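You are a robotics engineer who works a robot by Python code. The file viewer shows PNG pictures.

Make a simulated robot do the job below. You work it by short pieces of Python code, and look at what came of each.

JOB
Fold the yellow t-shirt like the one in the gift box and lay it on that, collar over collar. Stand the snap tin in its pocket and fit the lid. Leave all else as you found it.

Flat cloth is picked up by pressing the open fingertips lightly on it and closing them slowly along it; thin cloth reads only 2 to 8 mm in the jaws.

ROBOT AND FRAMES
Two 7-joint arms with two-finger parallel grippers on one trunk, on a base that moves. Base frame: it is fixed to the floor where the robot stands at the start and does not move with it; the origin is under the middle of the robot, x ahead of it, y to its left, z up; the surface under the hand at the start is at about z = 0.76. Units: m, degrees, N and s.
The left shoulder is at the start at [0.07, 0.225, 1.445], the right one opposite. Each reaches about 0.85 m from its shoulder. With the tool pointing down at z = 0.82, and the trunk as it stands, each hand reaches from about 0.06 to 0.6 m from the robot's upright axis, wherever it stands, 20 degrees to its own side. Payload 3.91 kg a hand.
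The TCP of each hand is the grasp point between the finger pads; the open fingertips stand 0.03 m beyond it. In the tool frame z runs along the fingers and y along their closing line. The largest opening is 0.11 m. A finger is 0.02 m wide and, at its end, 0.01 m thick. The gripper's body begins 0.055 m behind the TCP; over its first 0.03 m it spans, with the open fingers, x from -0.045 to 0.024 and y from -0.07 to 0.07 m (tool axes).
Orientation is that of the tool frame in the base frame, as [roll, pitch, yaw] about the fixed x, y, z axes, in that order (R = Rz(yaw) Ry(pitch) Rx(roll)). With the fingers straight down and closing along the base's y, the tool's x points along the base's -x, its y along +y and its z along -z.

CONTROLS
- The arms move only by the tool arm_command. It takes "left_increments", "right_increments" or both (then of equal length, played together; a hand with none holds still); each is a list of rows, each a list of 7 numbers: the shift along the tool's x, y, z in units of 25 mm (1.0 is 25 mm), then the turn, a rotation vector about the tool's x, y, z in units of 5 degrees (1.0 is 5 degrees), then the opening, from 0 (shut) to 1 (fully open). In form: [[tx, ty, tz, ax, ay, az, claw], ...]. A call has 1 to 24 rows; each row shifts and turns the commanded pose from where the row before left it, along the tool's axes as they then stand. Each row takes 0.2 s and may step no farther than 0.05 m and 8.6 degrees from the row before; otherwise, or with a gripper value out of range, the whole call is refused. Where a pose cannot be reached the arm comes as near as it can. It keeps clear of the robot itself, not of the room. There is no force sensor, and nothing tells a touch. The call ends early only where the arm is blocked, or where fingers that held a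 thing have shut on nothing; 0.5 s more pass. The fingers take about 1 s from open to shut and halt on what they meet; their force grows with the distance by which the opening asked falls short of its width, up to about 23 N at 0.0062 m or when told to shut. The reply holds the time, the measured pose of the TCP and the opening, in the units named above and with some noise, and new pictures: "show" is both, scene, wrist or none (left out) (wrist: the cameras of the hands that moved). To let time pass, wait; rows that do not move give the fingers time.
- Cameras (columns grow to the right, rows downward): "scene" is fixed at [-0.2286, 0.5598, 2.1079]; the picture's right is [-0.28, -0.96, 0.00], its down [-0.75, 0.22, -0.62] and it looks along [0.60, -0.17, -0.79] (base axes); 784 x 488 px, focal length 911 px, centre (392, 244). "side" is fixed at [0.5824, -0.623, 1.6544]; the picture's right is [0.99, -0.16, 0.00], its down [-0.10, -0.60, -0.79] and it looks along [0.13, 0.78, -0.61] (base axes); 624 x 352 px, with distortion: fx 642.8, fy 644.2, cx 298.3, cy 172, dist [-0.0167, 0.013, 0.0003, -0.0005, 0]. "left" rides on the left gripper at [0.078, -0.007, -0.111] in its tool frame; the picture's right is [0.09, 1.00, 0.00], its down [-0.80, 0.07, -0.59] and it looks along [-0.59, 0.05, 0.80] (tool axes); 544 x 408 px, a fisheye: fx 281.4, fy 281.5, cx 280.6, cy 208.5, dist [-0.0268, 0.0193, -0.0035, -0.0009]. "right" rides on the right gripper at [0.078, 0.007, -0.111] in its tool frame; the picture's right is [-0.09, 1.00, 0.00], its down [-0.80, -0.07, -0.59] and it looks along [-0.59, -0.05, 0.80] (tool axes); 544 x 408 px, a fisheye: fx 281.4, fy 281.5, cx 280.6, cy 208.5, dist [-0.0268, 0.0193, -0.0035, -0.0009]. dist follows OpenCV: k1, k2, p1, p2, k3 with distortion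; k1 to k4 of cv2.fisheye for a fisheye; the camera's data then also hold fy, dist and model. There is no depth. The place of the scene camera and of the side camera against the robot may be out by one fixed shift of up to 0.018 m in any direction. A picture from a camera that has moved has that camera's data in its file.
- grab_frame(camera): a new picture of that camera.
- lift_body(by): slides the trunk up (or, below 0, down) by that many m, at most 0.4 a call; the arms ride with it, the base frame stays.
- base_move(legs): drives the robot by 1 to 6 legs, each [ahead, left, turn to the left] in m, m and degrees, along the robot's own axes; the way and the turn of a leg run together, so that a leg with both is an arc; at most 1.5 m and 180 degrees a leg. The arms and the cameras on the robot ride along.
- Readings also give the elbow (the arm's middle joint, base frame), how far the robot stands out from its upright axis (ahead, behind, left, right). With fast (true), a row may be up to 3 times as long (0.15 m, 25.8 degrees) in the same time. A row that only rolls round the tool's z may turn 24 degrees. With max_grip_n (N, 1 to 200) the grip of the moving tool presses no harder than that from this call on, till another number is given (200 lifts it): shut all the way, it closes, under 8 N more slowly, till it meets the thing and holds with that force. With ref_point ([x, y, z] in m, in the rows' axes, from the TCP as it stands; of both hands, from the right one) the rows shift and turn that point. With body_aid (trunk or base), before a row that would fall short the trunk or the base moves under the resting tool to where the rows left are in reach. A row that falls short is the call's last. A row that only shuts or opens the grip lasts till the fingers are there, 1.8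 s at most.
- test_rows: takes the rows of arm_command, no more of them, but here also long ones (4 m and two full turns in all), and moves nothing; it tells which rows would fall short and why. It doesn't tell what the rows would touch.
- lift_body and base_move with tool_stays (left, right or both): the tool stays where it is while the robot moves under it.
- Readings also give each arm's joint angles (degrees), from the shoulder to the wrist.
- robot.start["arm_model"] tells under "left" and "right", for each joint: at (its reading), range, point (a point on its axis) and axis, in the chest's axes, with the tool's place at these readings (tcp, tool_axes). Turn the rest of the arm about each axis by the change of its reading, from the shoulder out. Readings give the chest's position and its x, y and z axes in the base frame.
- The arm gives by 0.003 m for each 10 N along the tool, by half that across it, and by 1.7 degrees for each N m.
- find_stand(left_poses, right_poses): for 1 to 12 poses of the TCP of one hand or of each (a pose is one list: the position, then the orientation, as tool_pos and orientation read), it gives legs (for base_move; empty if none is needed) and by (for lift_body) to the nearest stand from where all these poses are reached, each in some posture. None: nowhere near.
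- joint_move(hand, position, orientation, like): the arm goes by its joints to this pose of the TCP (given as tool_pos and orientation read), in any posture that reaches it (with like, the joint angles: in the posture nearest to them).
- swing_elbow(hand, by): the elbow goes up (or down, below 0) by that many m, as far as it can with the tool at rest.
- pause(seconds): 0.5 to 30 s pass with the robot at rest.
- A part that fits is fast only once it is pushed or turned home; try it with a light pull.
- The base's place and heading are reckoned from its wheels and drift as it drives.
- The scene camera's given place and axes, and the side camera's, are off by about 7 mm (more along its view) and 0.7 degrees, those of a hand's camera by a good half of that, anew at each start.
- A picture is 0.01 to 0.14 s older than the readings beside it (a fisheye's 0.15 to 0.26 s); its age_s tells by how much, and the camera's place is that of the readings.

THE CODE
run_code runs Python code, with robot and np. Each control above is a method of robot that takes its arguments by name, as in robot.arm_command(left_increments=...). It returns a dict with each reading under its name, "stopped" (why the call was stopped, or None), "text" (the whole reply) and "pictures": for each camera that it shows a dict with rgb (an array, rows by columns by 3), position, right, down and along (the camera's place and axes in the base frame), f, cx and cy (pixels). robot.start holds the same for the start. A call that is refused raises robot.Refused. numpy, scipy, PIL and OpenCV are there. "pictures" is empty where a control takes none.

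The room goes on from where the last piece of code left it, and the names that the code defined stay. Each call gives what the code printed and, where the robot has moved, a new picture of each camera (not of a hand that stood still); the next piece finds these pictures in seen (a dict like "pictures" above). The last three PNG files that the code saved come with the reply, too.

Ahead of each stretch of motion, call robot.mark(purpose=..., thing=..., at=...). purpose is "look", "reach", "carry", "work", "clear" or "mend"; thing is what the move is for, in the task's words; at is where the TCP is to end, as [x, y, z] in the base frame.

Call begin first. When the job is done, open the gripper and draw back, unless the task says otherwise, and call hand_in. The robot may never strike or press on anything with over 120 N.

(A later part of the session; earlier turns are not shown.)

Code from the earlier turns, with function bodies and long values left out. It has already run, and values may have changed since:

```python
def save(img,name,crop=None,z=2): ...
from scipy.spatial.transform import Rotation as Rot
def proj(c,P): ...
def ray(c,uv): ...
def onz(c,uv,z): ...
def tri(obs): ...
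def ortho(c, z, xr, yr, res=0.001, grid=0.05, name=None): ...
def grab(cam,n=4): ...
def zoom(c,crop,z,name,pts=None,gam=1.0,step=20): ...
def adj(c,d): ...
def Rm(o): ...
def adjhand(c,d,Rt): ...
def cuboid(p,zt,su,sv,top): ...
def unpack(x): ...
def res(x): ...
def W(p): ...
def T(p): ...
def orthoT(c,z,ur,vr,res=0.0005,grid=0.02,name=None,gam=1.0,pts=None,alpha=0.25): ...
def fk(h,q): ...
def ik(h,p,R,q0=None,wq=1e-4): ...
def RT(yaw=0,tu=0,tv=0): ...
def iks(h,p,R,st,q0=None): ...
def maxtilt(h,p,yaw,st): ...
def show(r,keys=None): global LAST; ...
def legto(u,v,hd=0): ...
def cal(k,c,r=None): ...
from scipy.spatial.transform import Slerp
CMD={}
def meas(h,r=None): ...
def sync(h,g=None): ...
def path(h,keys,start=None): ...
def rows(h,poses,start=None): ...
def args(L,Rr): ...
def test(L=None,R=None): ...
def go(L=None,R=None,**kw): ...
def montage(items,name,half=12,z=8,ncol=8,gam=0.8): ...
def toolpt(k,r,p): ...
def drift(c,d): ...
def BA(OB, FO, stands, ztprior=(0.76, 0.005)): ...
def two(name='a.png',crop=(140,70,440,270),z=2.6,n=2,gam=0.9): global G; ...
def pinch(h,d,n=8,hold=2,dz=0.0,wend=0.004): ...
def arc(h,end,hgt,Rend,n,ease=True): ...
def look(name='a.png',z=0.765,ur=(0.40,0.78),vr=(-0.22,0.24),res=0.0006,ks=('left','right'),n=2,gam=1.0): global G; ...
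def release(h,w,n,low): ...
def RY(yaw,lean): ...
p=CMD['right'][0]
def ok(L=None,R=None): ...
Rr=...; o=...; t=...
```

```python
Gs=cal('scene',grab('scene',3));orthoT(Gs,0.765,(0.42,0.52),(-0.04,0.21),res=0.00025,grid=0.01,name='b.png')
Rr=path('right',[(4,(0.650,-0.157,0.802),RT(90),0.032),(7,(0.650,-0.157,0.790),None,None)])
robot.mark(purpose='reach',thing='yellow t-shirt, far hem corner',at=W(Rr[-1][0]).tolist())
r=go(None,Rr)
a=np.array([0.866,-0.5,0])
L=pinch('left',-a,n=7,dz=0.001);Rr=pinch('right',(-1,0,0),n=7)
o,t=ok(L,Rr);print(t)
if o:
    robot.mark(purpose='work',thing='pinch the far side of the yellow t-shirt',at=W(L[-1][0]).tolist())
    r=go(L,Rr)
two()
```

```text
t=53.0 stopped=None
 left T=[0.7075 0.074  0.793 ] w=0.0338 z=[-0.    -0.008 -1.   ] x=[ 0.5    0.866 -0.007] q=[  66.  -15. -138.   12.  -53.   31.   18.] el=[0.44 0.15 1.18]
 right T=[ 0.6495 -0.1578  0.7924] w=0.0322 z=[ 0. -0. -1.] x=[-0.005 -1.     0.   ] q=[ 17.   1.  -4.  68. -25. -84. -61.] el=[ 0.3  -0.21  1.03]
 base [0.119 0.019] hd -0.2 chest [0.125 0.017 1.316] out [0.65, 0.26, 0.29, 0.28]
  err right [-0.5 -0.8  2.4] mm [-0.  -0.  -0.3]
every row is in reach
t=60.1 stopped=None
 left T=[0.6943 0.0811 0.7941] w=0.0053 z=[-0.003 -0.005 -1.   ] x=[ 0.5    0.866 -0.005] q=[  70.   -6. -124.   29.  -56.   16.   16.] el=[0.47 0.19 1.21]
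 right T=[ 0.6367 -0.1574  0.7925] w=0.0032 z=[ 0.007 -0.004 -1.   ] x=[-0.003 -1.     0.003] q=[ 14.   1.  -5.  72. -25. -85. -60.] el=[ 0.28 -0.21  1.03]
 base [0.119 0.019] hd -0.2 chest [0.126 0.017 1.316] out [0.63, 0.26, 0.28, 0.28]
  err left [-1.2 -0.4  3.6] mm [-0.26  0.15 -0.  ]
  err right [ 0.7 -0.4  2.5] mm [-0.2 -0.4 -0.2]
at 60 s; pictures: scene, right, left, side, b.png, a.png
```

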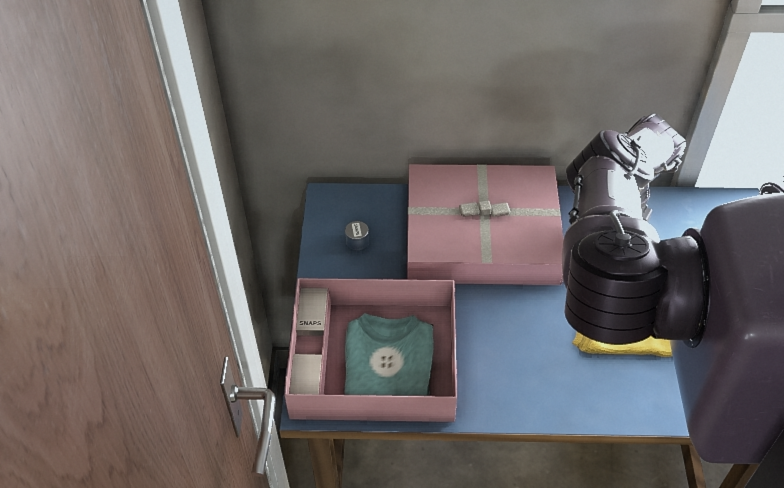

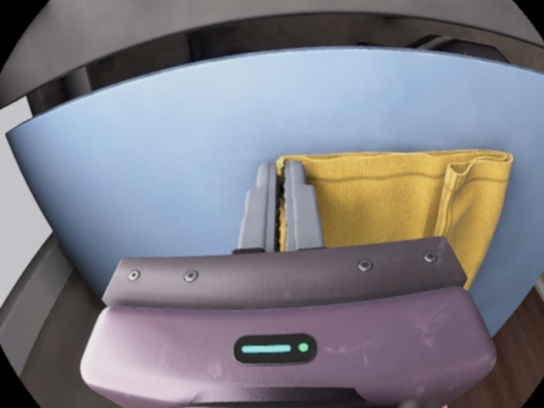

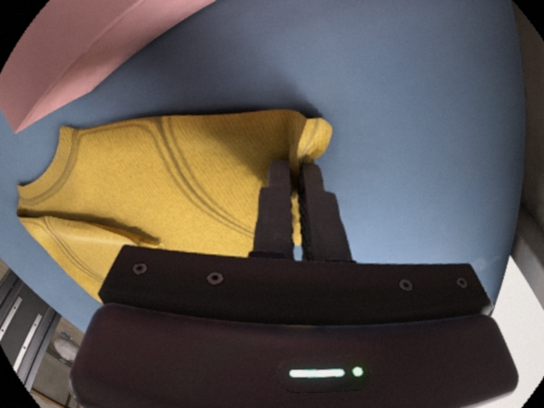

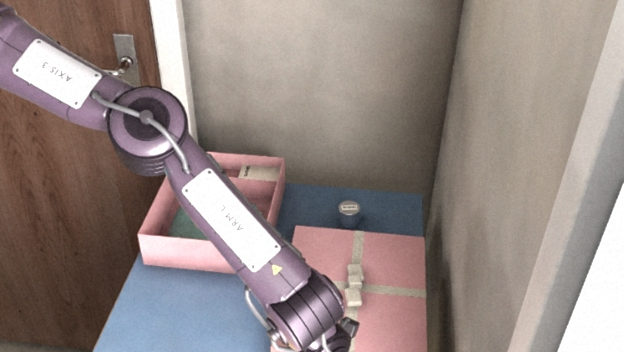

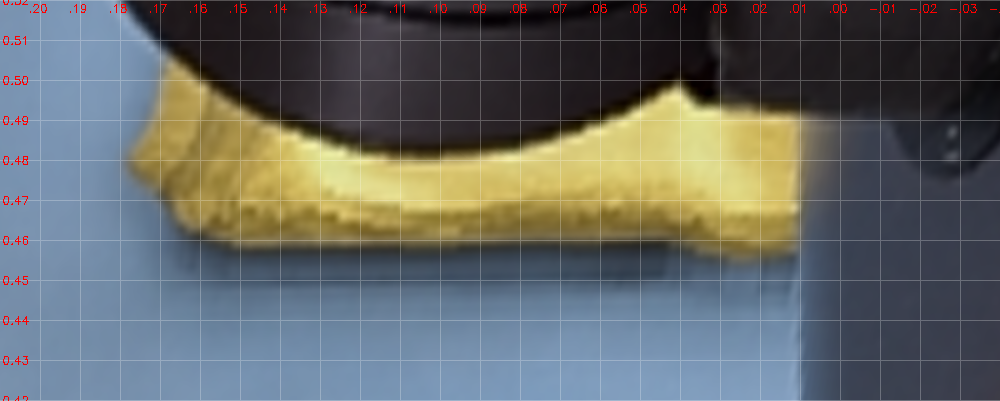

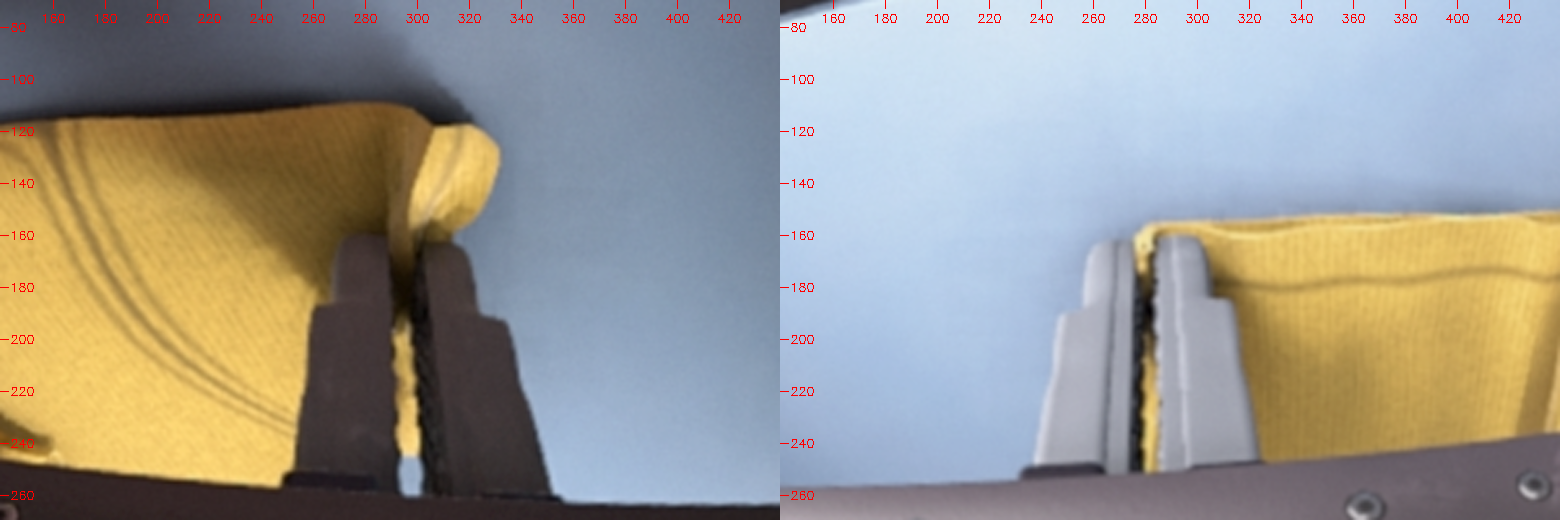

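```python
look(z=0.763,gam=1.0)
CMD['left'][0]=CMD['left'][0]+0
L=arc('left',(0.514,0.087,0.779),0.072,RY(-60,45),16)
Rr=arc('right',(0.564,-0.157,0.776),0.024,RT(90,48),16)
t=test(L,Rr)
```

```text
left_increments 16 max step 0.024 m 5.7 deg
right_increments 16 max step 0.011 m 3.7 deg
every row is in reach
at 60 s; pictures: scene, side, a.png
```

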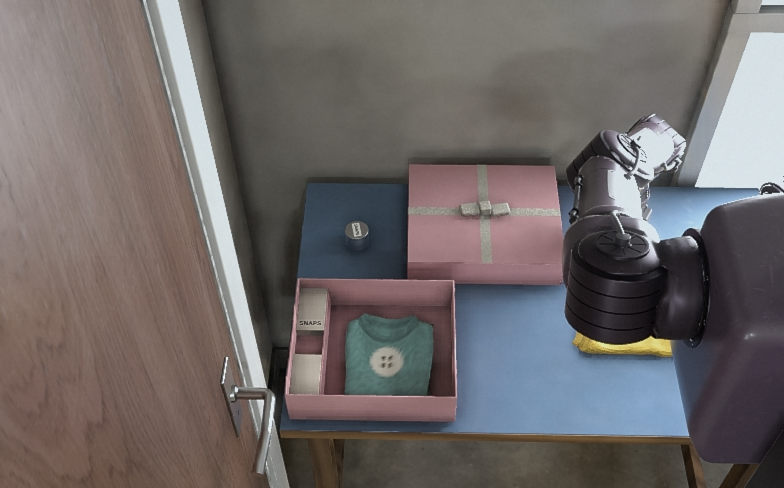

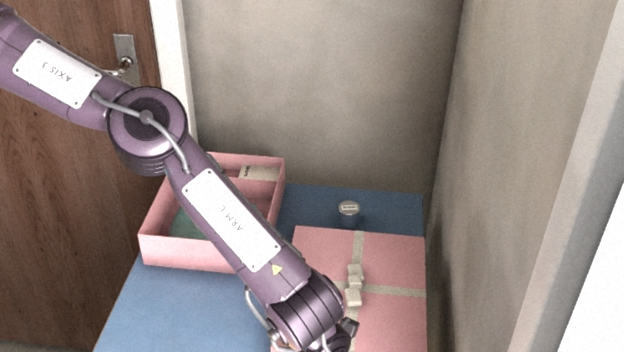

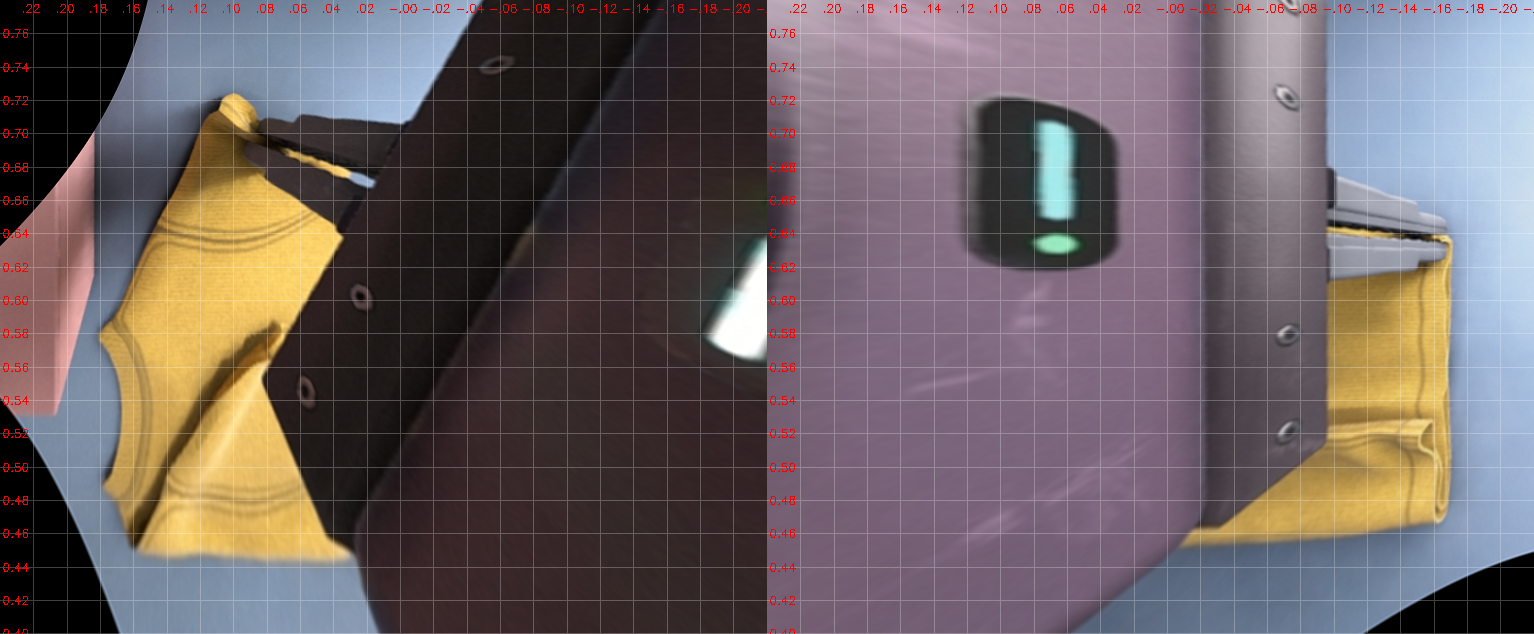

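```python
L=arc('left',(0.516,0.088,0.781),0.072,RY(-60,45),16)
Rr=arc('right',(0.564,-0.157,0.777),0.024,RT(90,47),16)
o,t=ok(L,Rr);print(t)
if o:
    robot.mark(purpose='work',thing='fold the far side of the yellow t-shirt',at=W(L[-1][0]).tolist())
    r=go(L,Rr);look(z=0.767,ur=(0.38,0.68))
```

```text
every row is in reach
t=64.4 stopped=None
 left T=[0.4958 0.0768 0.8058] w=0.0035 z=[ 0.609  0.352 -0.711] x=[-0.502  0.865 -0.002] q=[  70.  -16. -140.   83.  -84.  -43.  152.] el=[0.45 0.15 1.2 ]
 right T=[ 0.5412 -0.1579  0.7971] w=0.0032 z=[ 0.731 -0.001 -0.682] x=[-0.005 -1.    -0.003] q=[-12.  35. -45. 102.  30. -36. -58.] el=[ 0.15 -0.37  1.06]
 base [0.119 0.019] hd -0.2 chest [0.124 0.016 1.315] out [0.45, 0.26, 0.29, 0.46]
  err left [-1.8 -0.6  3.6] mm [-0.24  0.21  0.1 ]
  err right [-0.8 -0.9 -0.4] mm [ 0.2 -0.  -0.3]
at 64 s; pictures: scene, right, left, side, a.png
```

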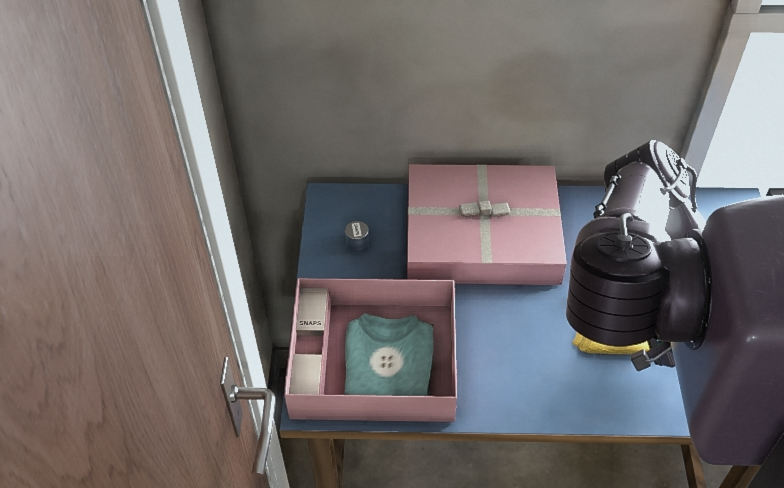

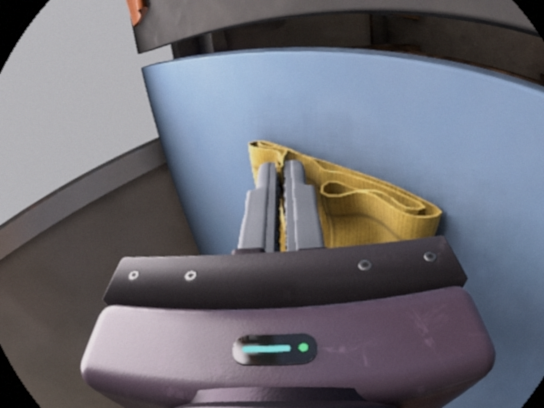

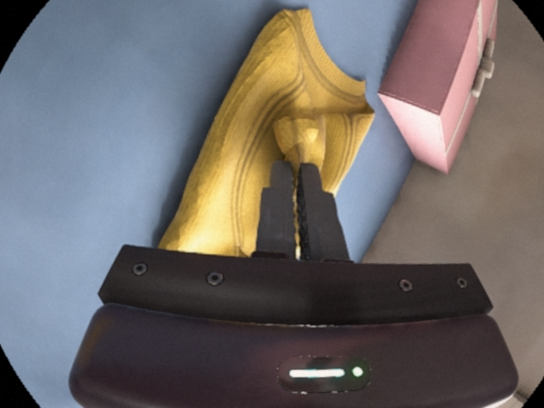

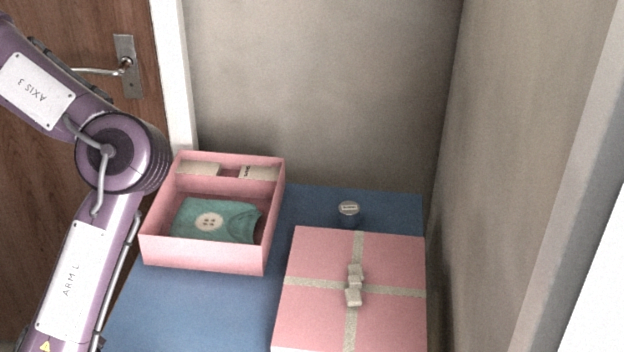

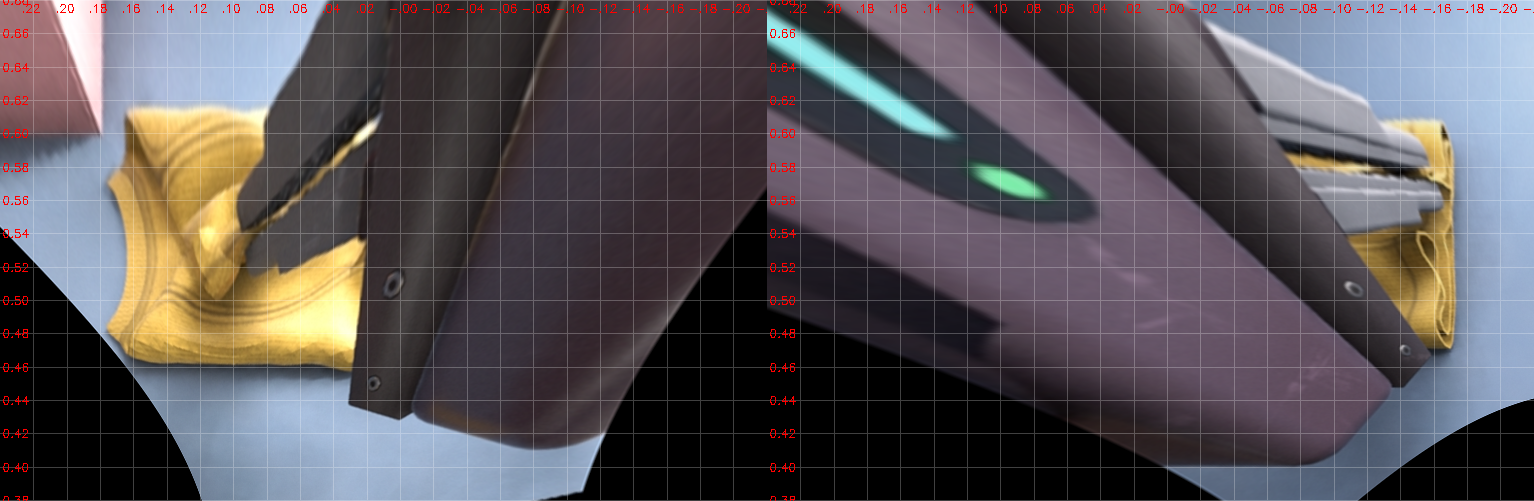

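```python
sync('left',0.0)
b=np.array([0.866,0.5,0])
L0=path('left',[(2,CMD['left'][0]+[-0.004,0,-0.003],None,None)]);R0_=path('right',[(2,None,None,None)])
sv=dict(CMD);CMD['left']=list(L0[-1])
L=L0+release('left',0.03,3,(0,0,-1));Rr=R0_+release('right',0.028,3,(0,0,-1));CMD.update(sv)
L+=[L[-1]];Rr+=[Rr[-1]]
L+=path('left',[(5,L[-1][0]-0.035*b+[0,0,0.012],RY(-66,30),None),(9,(0.46,0.12,0.87),RY(-75,15),None),(16,(0.47,0.24,0.93),RT(-90),0.06)],start=L[-1])
Rr+=path('right',[(5,Rr[-1][0]+[-0.025,0,0.022],RT(90,38),None),(16,(0.525,-0.145,0.86),RT(15,5),0.036)],start=Rr[-1])
t=test(L,Rr)
```

```text
left_increments 22 max step 0.026 m 4.4 deg
right_increments 22 max step 0.009 m 7.4 deg
every row is in reach
at 64 s; pictures: scene, side
```

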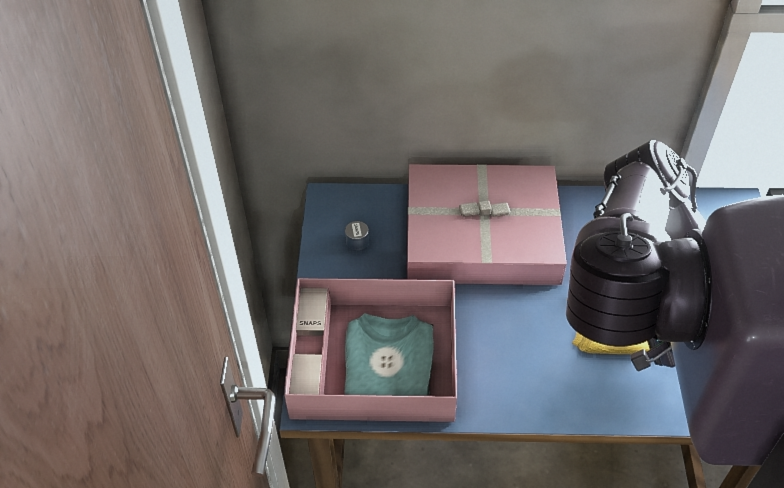

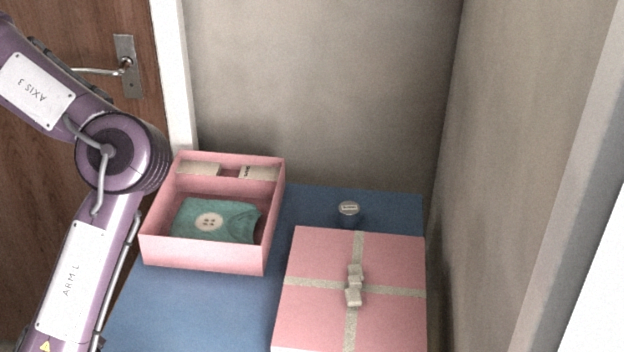

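```python
robot.mark(purpose='clear',thing='far side of the yellow t-shirt',at=W(L[14][0]).tolist())
r=go(L[:15],Rr[:15]);look(z=0.768,ur=(0.40,0.66),res=0.0006,gam=1.1)
```

```text
t=68.1 stopped=None
 left T=[0.4597 0.1196 0.8703] w=0.0304 z=[ 0.25   0.066 -0.966] x=[-0.261  0.965 -0.002] q=[  87.   20. -129.  117.  -60.  -34.  109.] el=[0.48 0.33 1.29]
 right T=[ 0.5245 -0.1539  0.8428] w=0.0308 z=[ 0.447 -0.091 -0.89 ] x=[-0.447 -0.885 -0.134] q=[-14.  26. -33. 113.  24. -68. -44.] el=[ 0.14 -0.33  1.04]
 base [0.119 0.019] hd -0.2 chest [0.124 0.017 1.316] out [0.44, 0.26, 0.39, 0.42]
  err left [-0.3 -0.4  0.3] mm [-0.1  -0.03  0.1 ]
  err right [-0.7 -0.5 -1. ] mm [ 0.09 -0.36 -0.22]
at 68 s; pictures: scene, right, left, side, a.png
```

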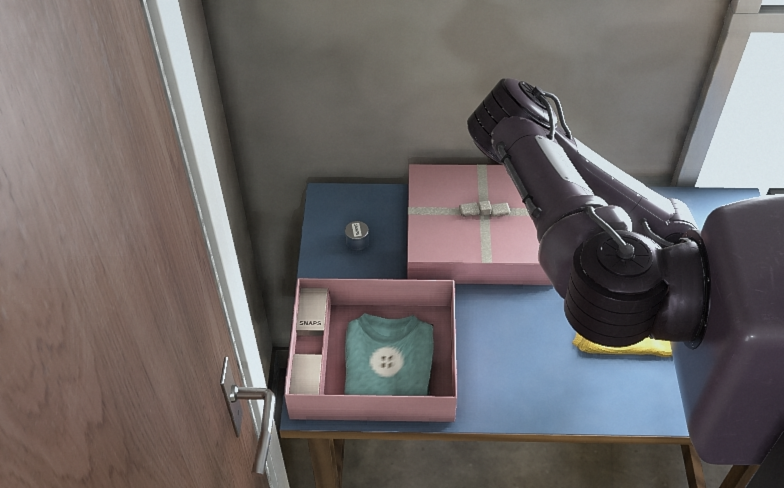

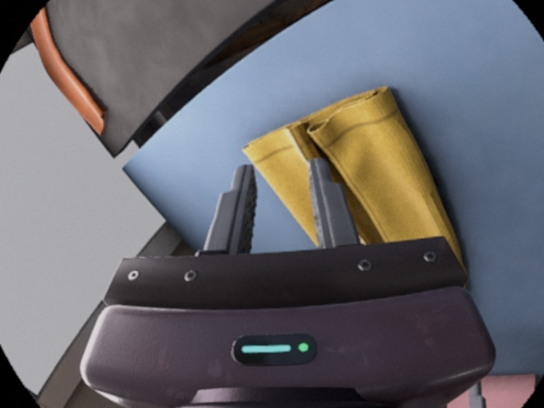

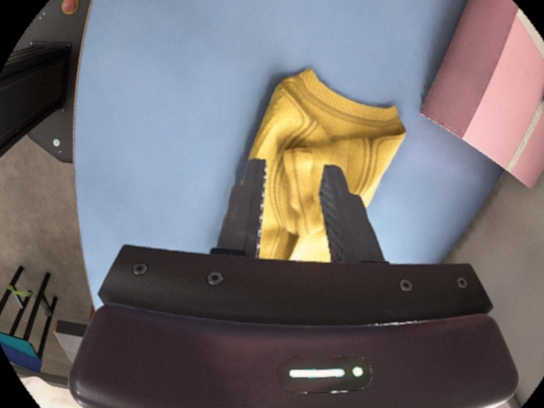

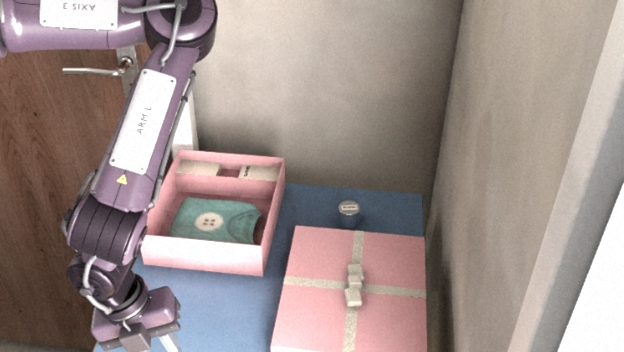

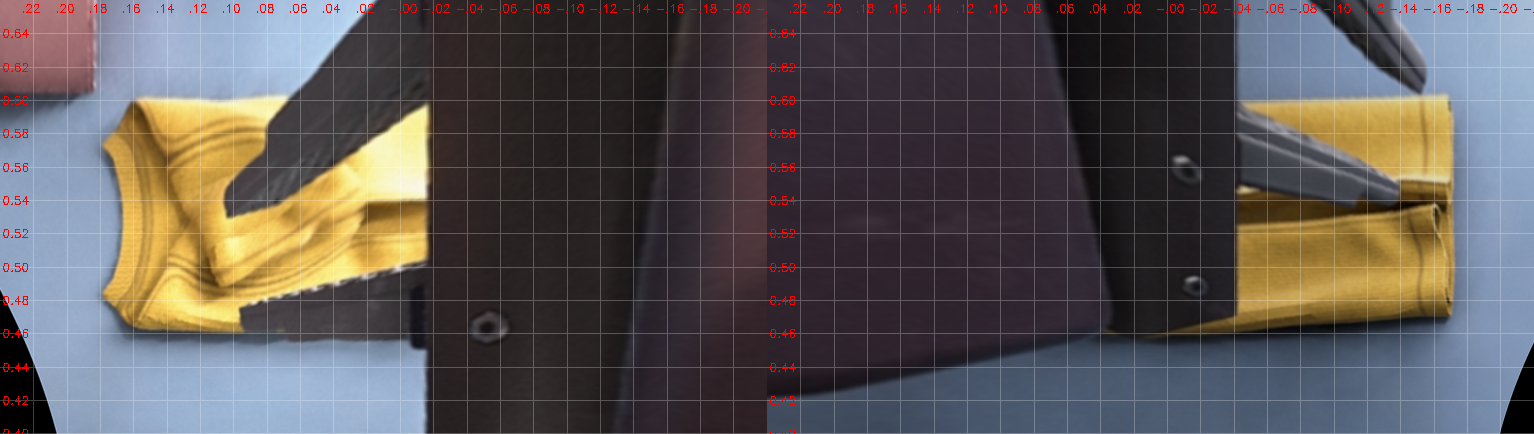

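```python
G={k:cal(k,grab(k,5)) for k in('left','right')}
zoom(G['left'],(230,55,420,270),5,'a.png',gam=1.4)
zoom(G['right'],(230,70,480,260),5,'b.png',gam=1.0)
```

```text
at 68 s; pictures: a.png, b.png
```

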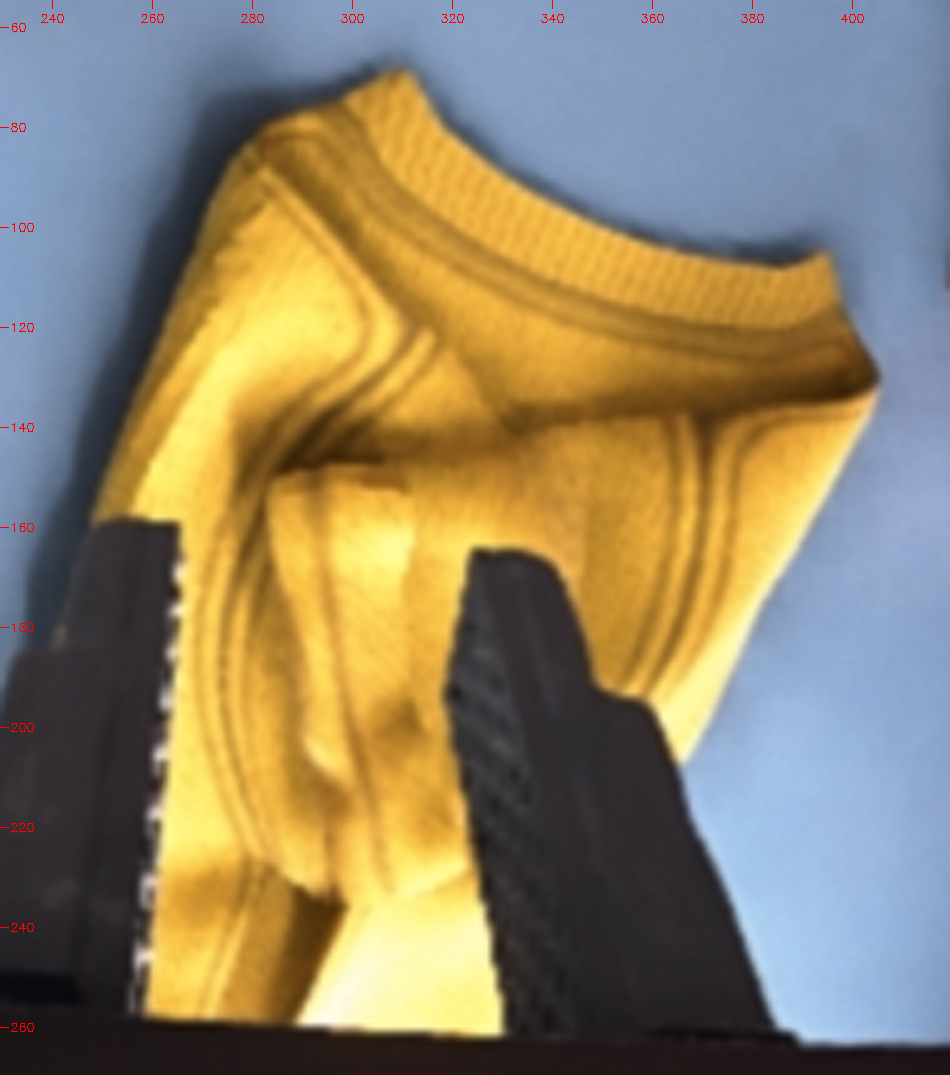

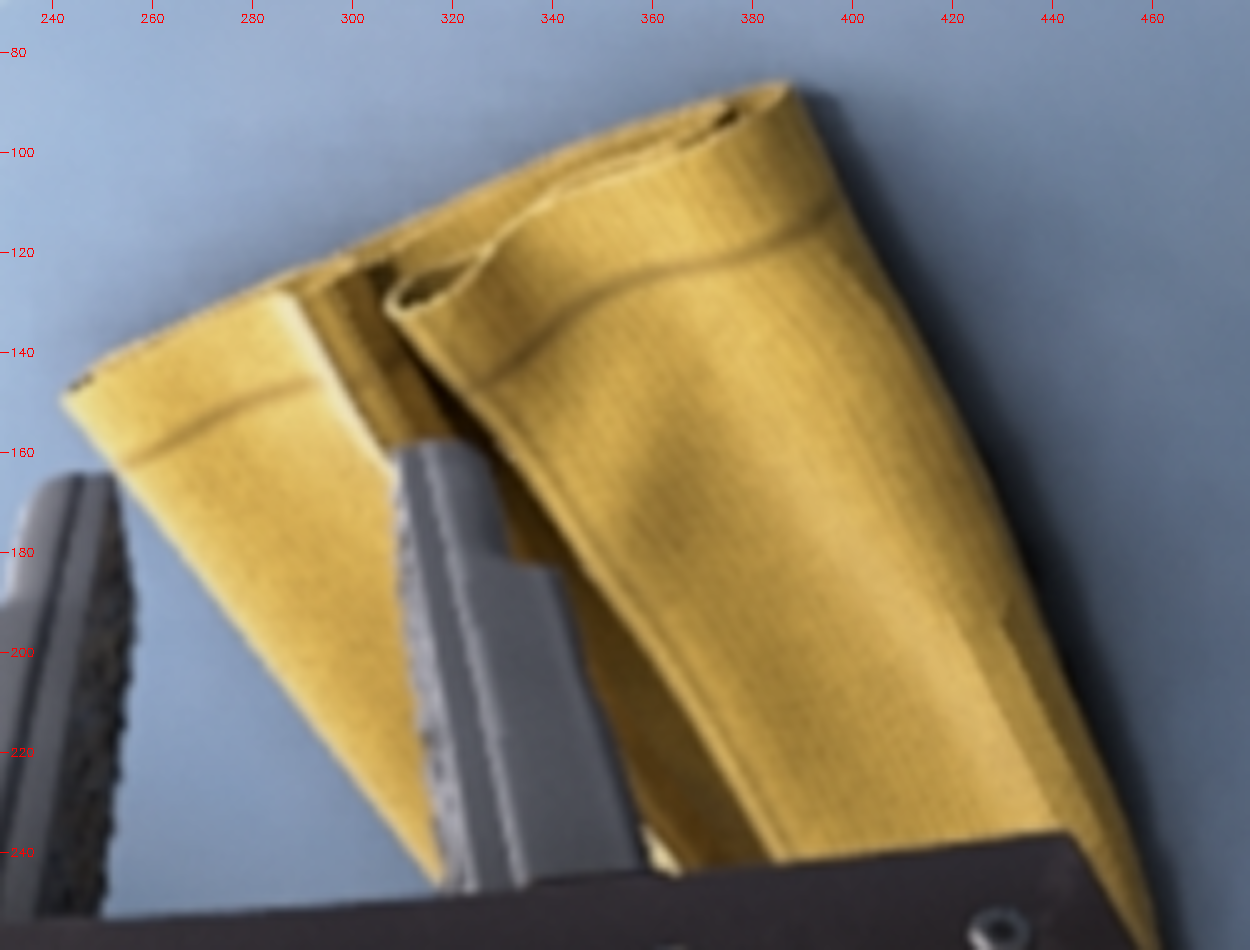

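```python
L=path('left',[(13,(0.40,0.40,0.96),RT(-60),0.06)])
Rr=path('right',[(9,(0.535,-0.156,0.815),RT(0,0,6),0.042),(13,(0.535,-0.156,0.7905),None,None)])
o,t=ok(L,Rr);print(t)
if o:
    robot.mark(purpose='reach',thing='hem of the yellow t-shirt',at=W(Rr[-1][0]).tolist())
    r=go(L,Rr)
    G={'right':cal('right',grab('right',3))};zoom(G['right'],(170,50,520,270),4.3,'a.png',gam=1.0)
```

```text
every row is in reach
t=72.0 stopped=None
 left T=[0.3992 0.3999 0.9589] w=0.0605 z=[-0.    -0.006 -1.   ] x=[-0.5    0.866 -0.005] q=[  95.   99. -116.  128.  -74.  -13.   58.] el=[0.16 0.54 1.3 ]
 right T=[ 0.5344 -0.1551  0.7929] w=0.0414 z=[ 0.004  0.099 -0.995] x=[-1.     0.009 -0.003] q=[ -5.  -7.  -5.  93.  33. -87. -28.] el=[ 0.18 -0.17  1.02]
 base [0.119 0.019] hd -0.2 chest [0.123 0.02  1.316] out [0.46, 0.26, 0.6, 0.28]
  err left [-0.8 -0.1 -1.1] mm [-0.36  0.02 -0.  ]
  err right [-0.6  0.9  2.4] mm [-0.3 -0.2 -0.5]
at 72 s; pictures: scene, right, left, side, a.png
```

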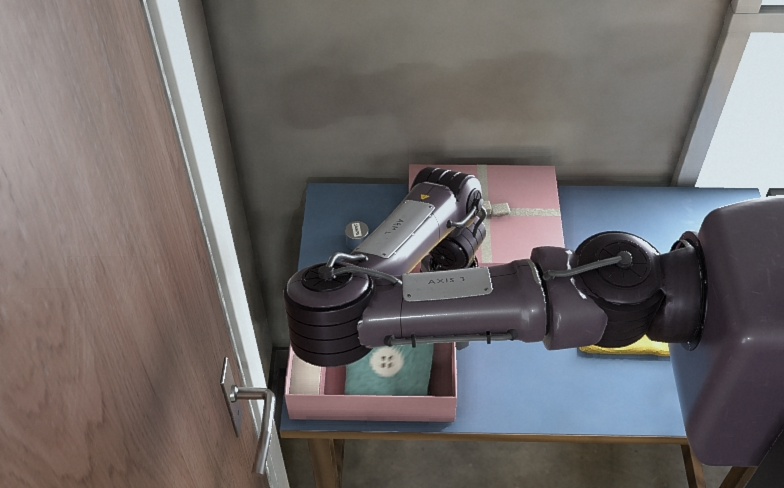

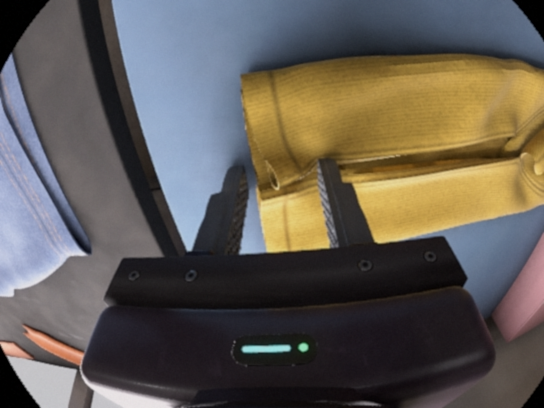

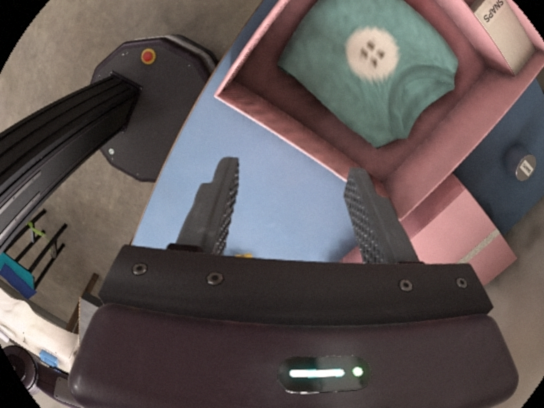

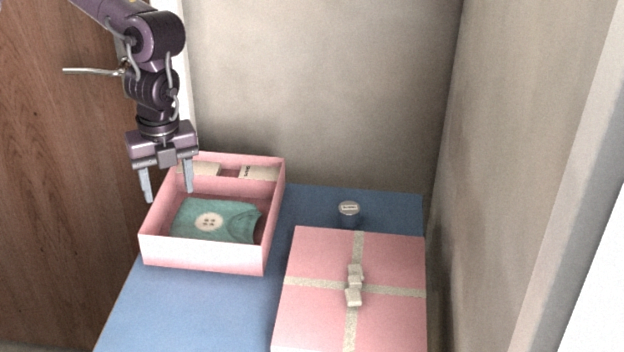

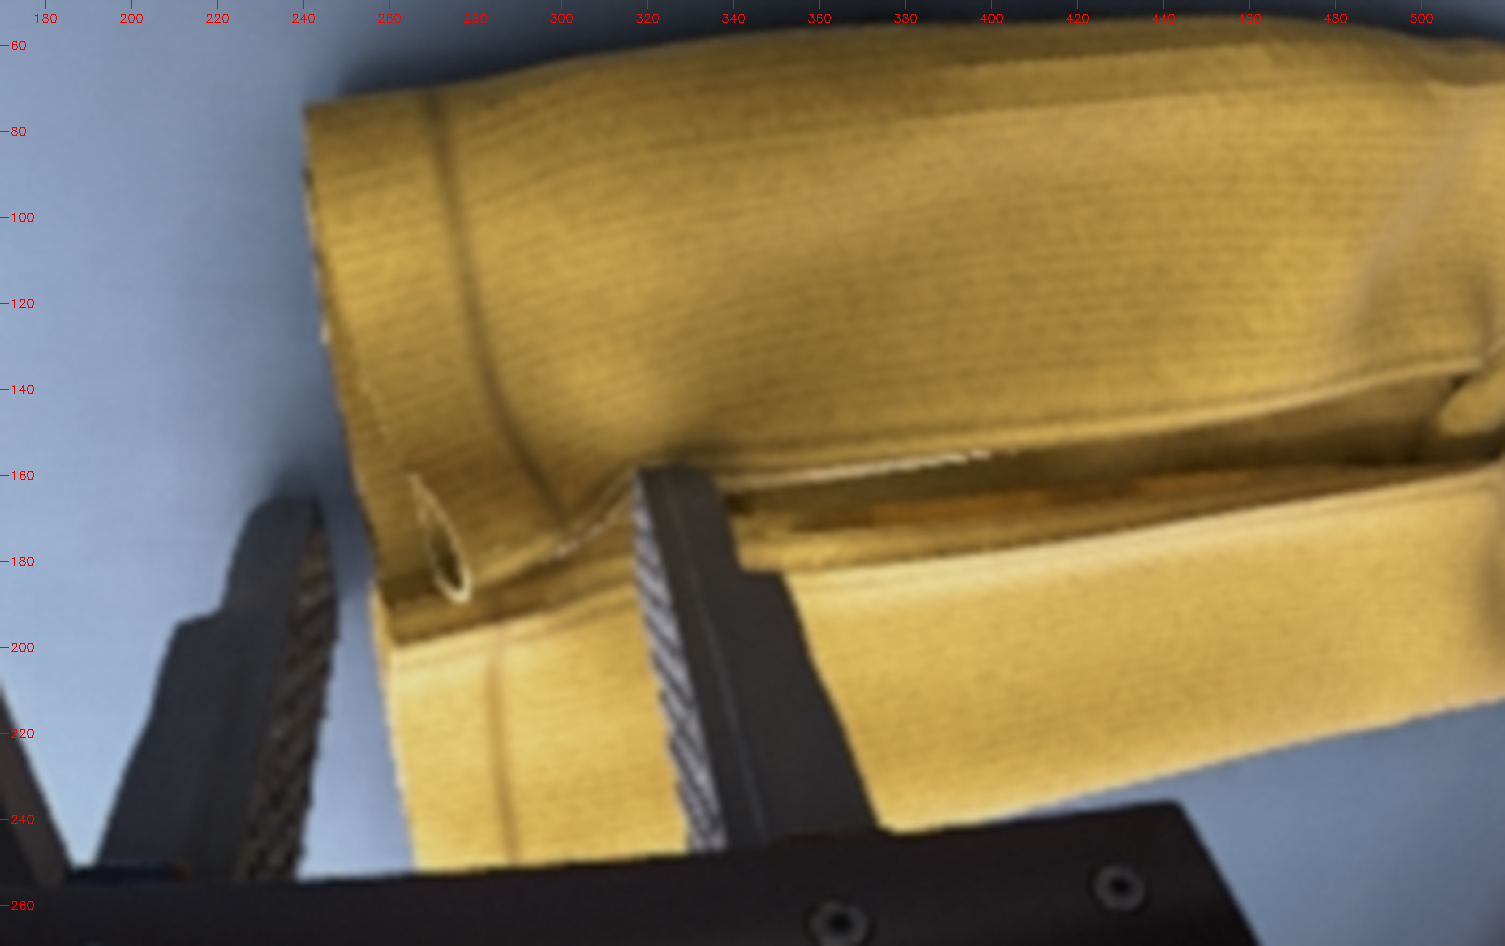

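```python
Rr=pinch('right',(0,1,0),n=8,wend=0.008,dz=0.0005)
robot.mark(purpose='work',thing='pinch the hem of the yellow t-shirt',at=W(Rr[-1][0]).tolist())
r=go(None,Rr)
G={'right':cal('right',grab('right',3))};zoom(G['right'],(170,50,520,270),4.3,'a.png',gam=1.0)
orthoT(G['right'],0.766,(0.42,0.66),(-0.22,0.22),res=0.0004,name='b.png')
```

```text
t=79.2 stopped=None
 left T=[0.3992 0.3999 0.959 ] w=0.0605 z=[-0.001 -0.005 -1.   ] x=[-0.5    0.866 -0.003] q=[  95.   99. -116.  128.  -74.  -13.   58.] el=[0.16 0.54 1.3 ]
 right T=[ 0.5354 -0.1393  0.7933] w=0.0090 z=[ 0.002  0.103 -0.995] x=[-1.     0.003 -0.002] q=[ -5.  -7.  -8.  92.  34. -87. -26.] el=[ 0.18 -0.17  1.02]
 base [0.119 0.019] hd -0.2 chest [0.123 0.02  1.316] out [0.46, 0.26, 0.6, 0.28]
  err right [ 0.4 -0.3  2.3] mm [-0.1 -0.1 -0.2]
at 79 s; pictures: scene, right, side, a.png, b.png
```

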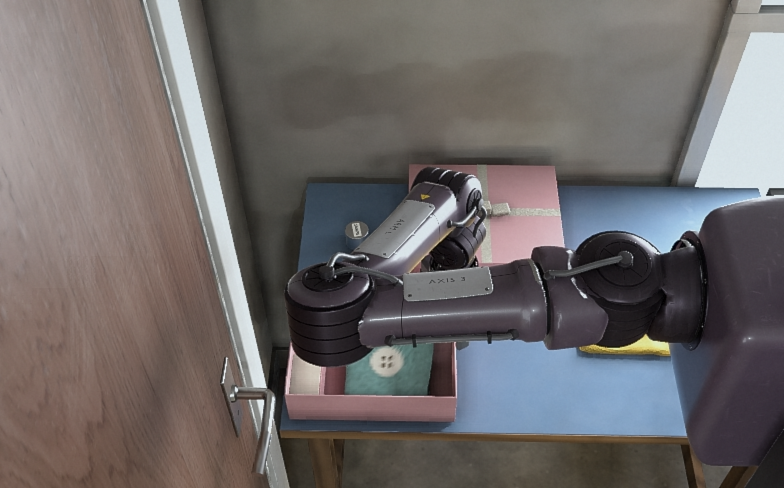

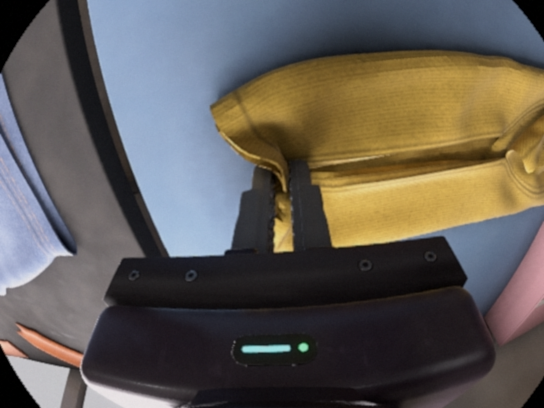

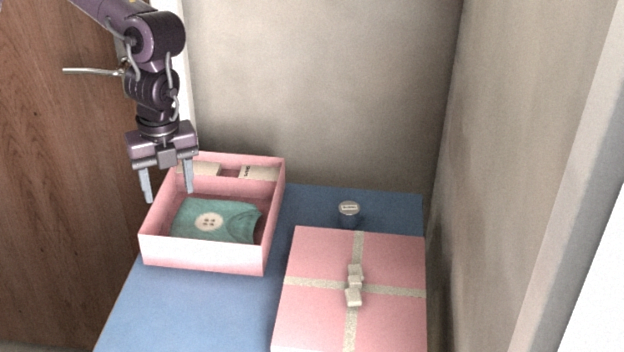

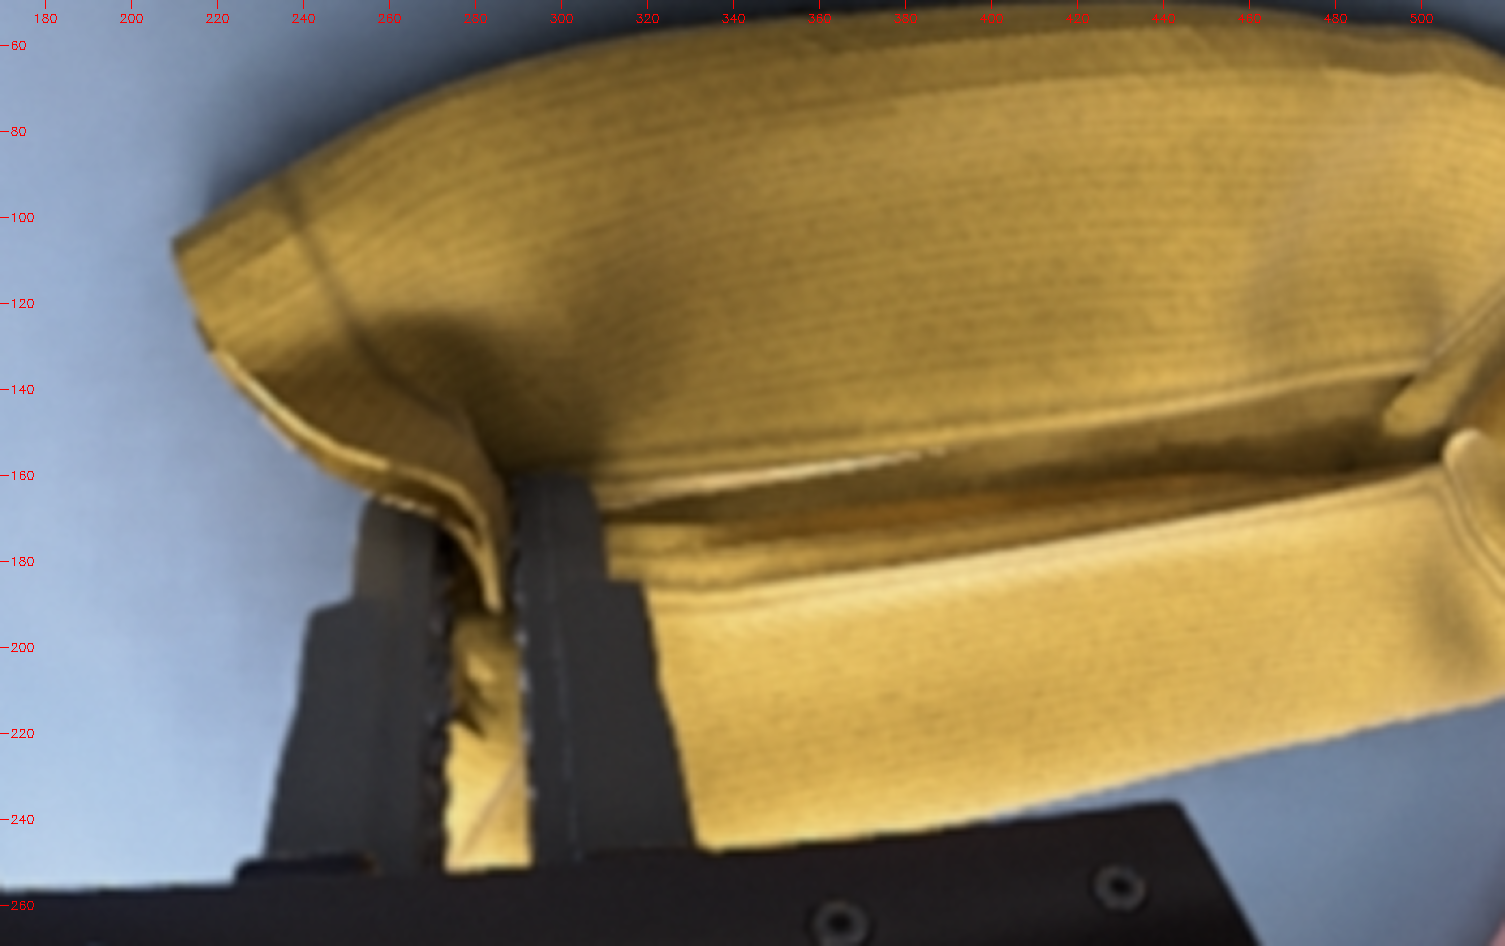

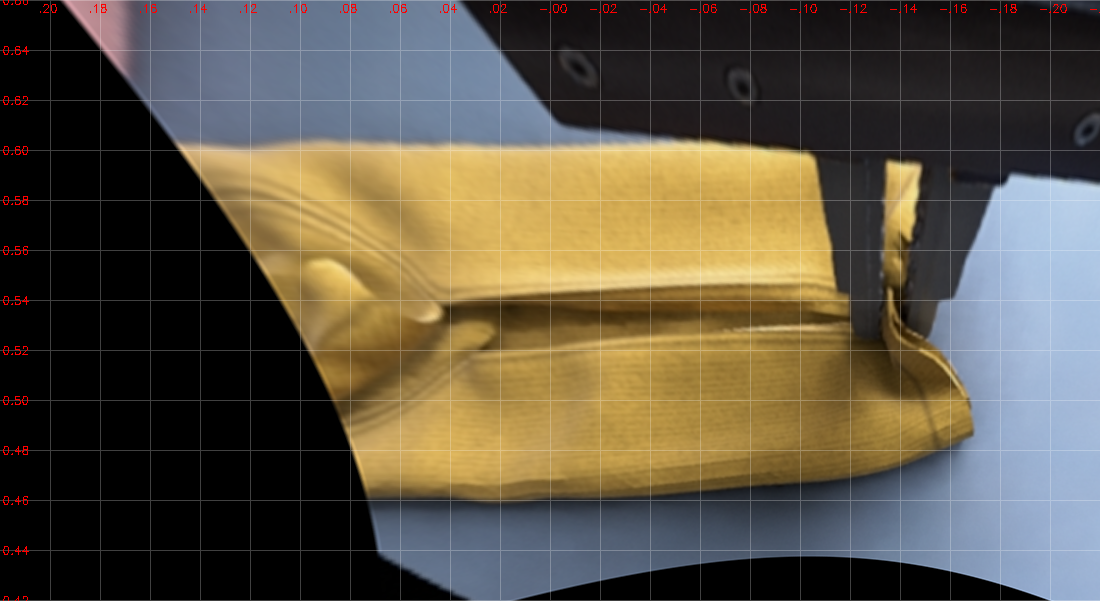

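```python
for tv in (-40,-35,-30):
    Rr=arc('right',(0.529,0.122,0.800),0.105,RT(0,0,tv),22)
    o,t=ok(None,Rr);print(tv,t)
    if o:break
if o:
    robot.mark(purpose='work',thing='fold the yellow t-shirt in half',at=W(Rr[-1][0]).tolist())
    r=go(None,Rr)
    G={'right':cal('right',grab('right',3))};zoom(G['right'],(20,20,520,280),3,'a.png',gam=1.0)
    orthoT(G['right'],0.77,(0.42,0.66),(-0.10,0.26),res=0.0004,name='b.png')
```

```text
-40 right hand would fall short: row 12, 13, 16, 17, 18, 19, 20, 21, 22 (row 12: joint 6 at its end (1 is at the shoulder); short by 0.026 m and 3.0 degrees; no clear posture reaches the last pose from here; it does with the base 0.0 m ahead and 0.2 to the left; w
-35 right hand would fall short: row 15, 16, 17, 18, 19, 20, 21, 22 (row 15: the arm would meet the robot's body; short by 0.021 m and 2.0 degrees; no clear posture reaches the last pose from here; it does with the base 0.0 m ahead and 0.2 to the left; with body_a
-30 right hand would fall short: row 15, 17, 18, 19, 20, 21, 22 (row 15: the arm would meet the robot's body; short by 0.021 m and 2.0 degrees; no clear posture reaches the last pose from here; it does with the base 0.071 m ahead and 0.071 to the left; it does wit
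at 79 s; pictures: scene, side
```

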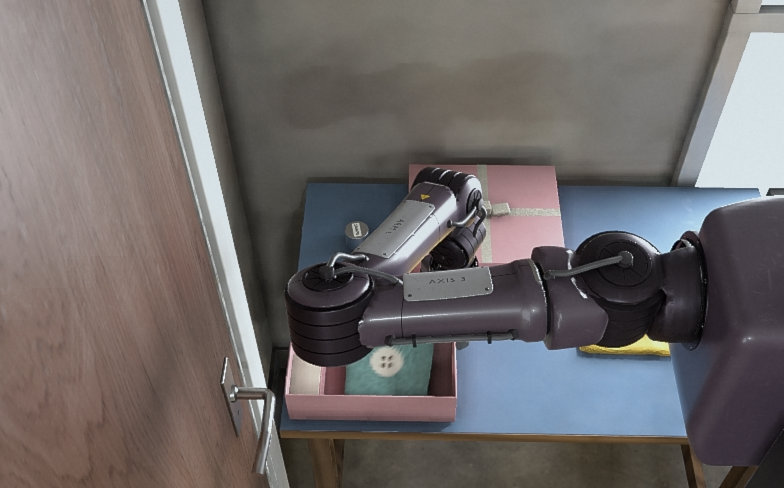

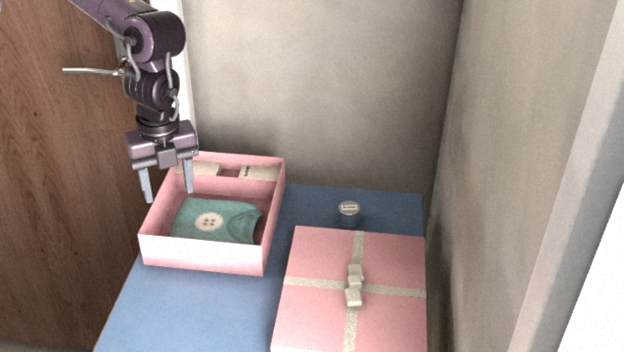

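```python
def arc2(h,end,hgt,Rend,n,pw=1.0):
    p,R,g=CMD[h];tip0=p+0.03*R[:,2];end=np.array(end,float);sl=Slerp([0,1],Rot.from_matrix([R,Rend]));out=[]
    for i in range(1,n+1):
        s=i/n;s=0.5*s+0.5*(3*s*s-2*s**3);ph=np.pi*s;f=(1-np.cos(ph))/2
        tip=tip0+(end-tip0)*f;tip[2]=tip0[2]+(end[2]-tip0[2])*s+hgt*np.sin(ph)
        RR=sl(s**pw).as_matrix();out.append((tip-0.03*RR[:,2],RR,g))
    return out
for tv,tu,pw in [(-25,0,3),(-20,0,3),(-15,0,3),(-10,0,3),(-5,0,3),(-25,10,3),(-20,10,2),(-15,10,2)]:
    Rr=arc2('right',(0.529,0.122,0.800),0.10,RT(0,tu,tv),22,pw)
    o,t=ok(None,Rr);print(tv,tu,pw,t[:170])
```

```text
-25 0 3 right hand would fall short: row 14, 17, 18, 19, 20, 21, 22 (row 14: the arm would meet the robot's body; short by 0.011 m and 1.0 degrees; no clear posture reaches the l
-20 0 3 right hand would fall short: row 15, 17, 18, 19, 20, 21, 22 (row 15: the arm would meet the robot's body; short by 0.02 m and 2.0 degrees; no clear posture reaches the la
-15 0 3 right hand would fall short: row 14, 17, 18, 19, 20, 21, 22 (row 14: the arm would meet the robot's body; short by 0.011 m and 1.0 degrees; no clear posture reaches the l
-10 0 3 right hand would fall short: row 15, 18, 19, 20, 21, 22 (row 15: the arm would meet the robot's body; short by 0.02 m and 1.0 degrees; the last pose is in reach with the 
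-5 0 3 right hand would fall short: row 15, 17, 18, 19, 20, 21 (row 15: the arm would meet the robot's body; short by 0.01 m and 0.0 degrees; another posture of the arm reaches 
-25 10 3 right hand would fall short: row 16, 18, 19, 20, 21, 22 (row 16: the arm would meet the robot's body; short by 0.007 m and 1.0 degrees; no clear posture reaches the last 
-20 10 2 right hand would fall short: row 17, 18, 19, 20, 21 (row 17: the arm would meet the robot's body; short by 0.012 m and 2.0 degrees; no clear posture reaches the last pose
-15 10 2 right hand would fall short: row 18, 19, 20, 21 (row 18: the arm would meet the robot's body; short by 0.015 m and 2.0 degrees; the last pose is in reach with the trunk m
at 79 s; pictures: scene, side
```

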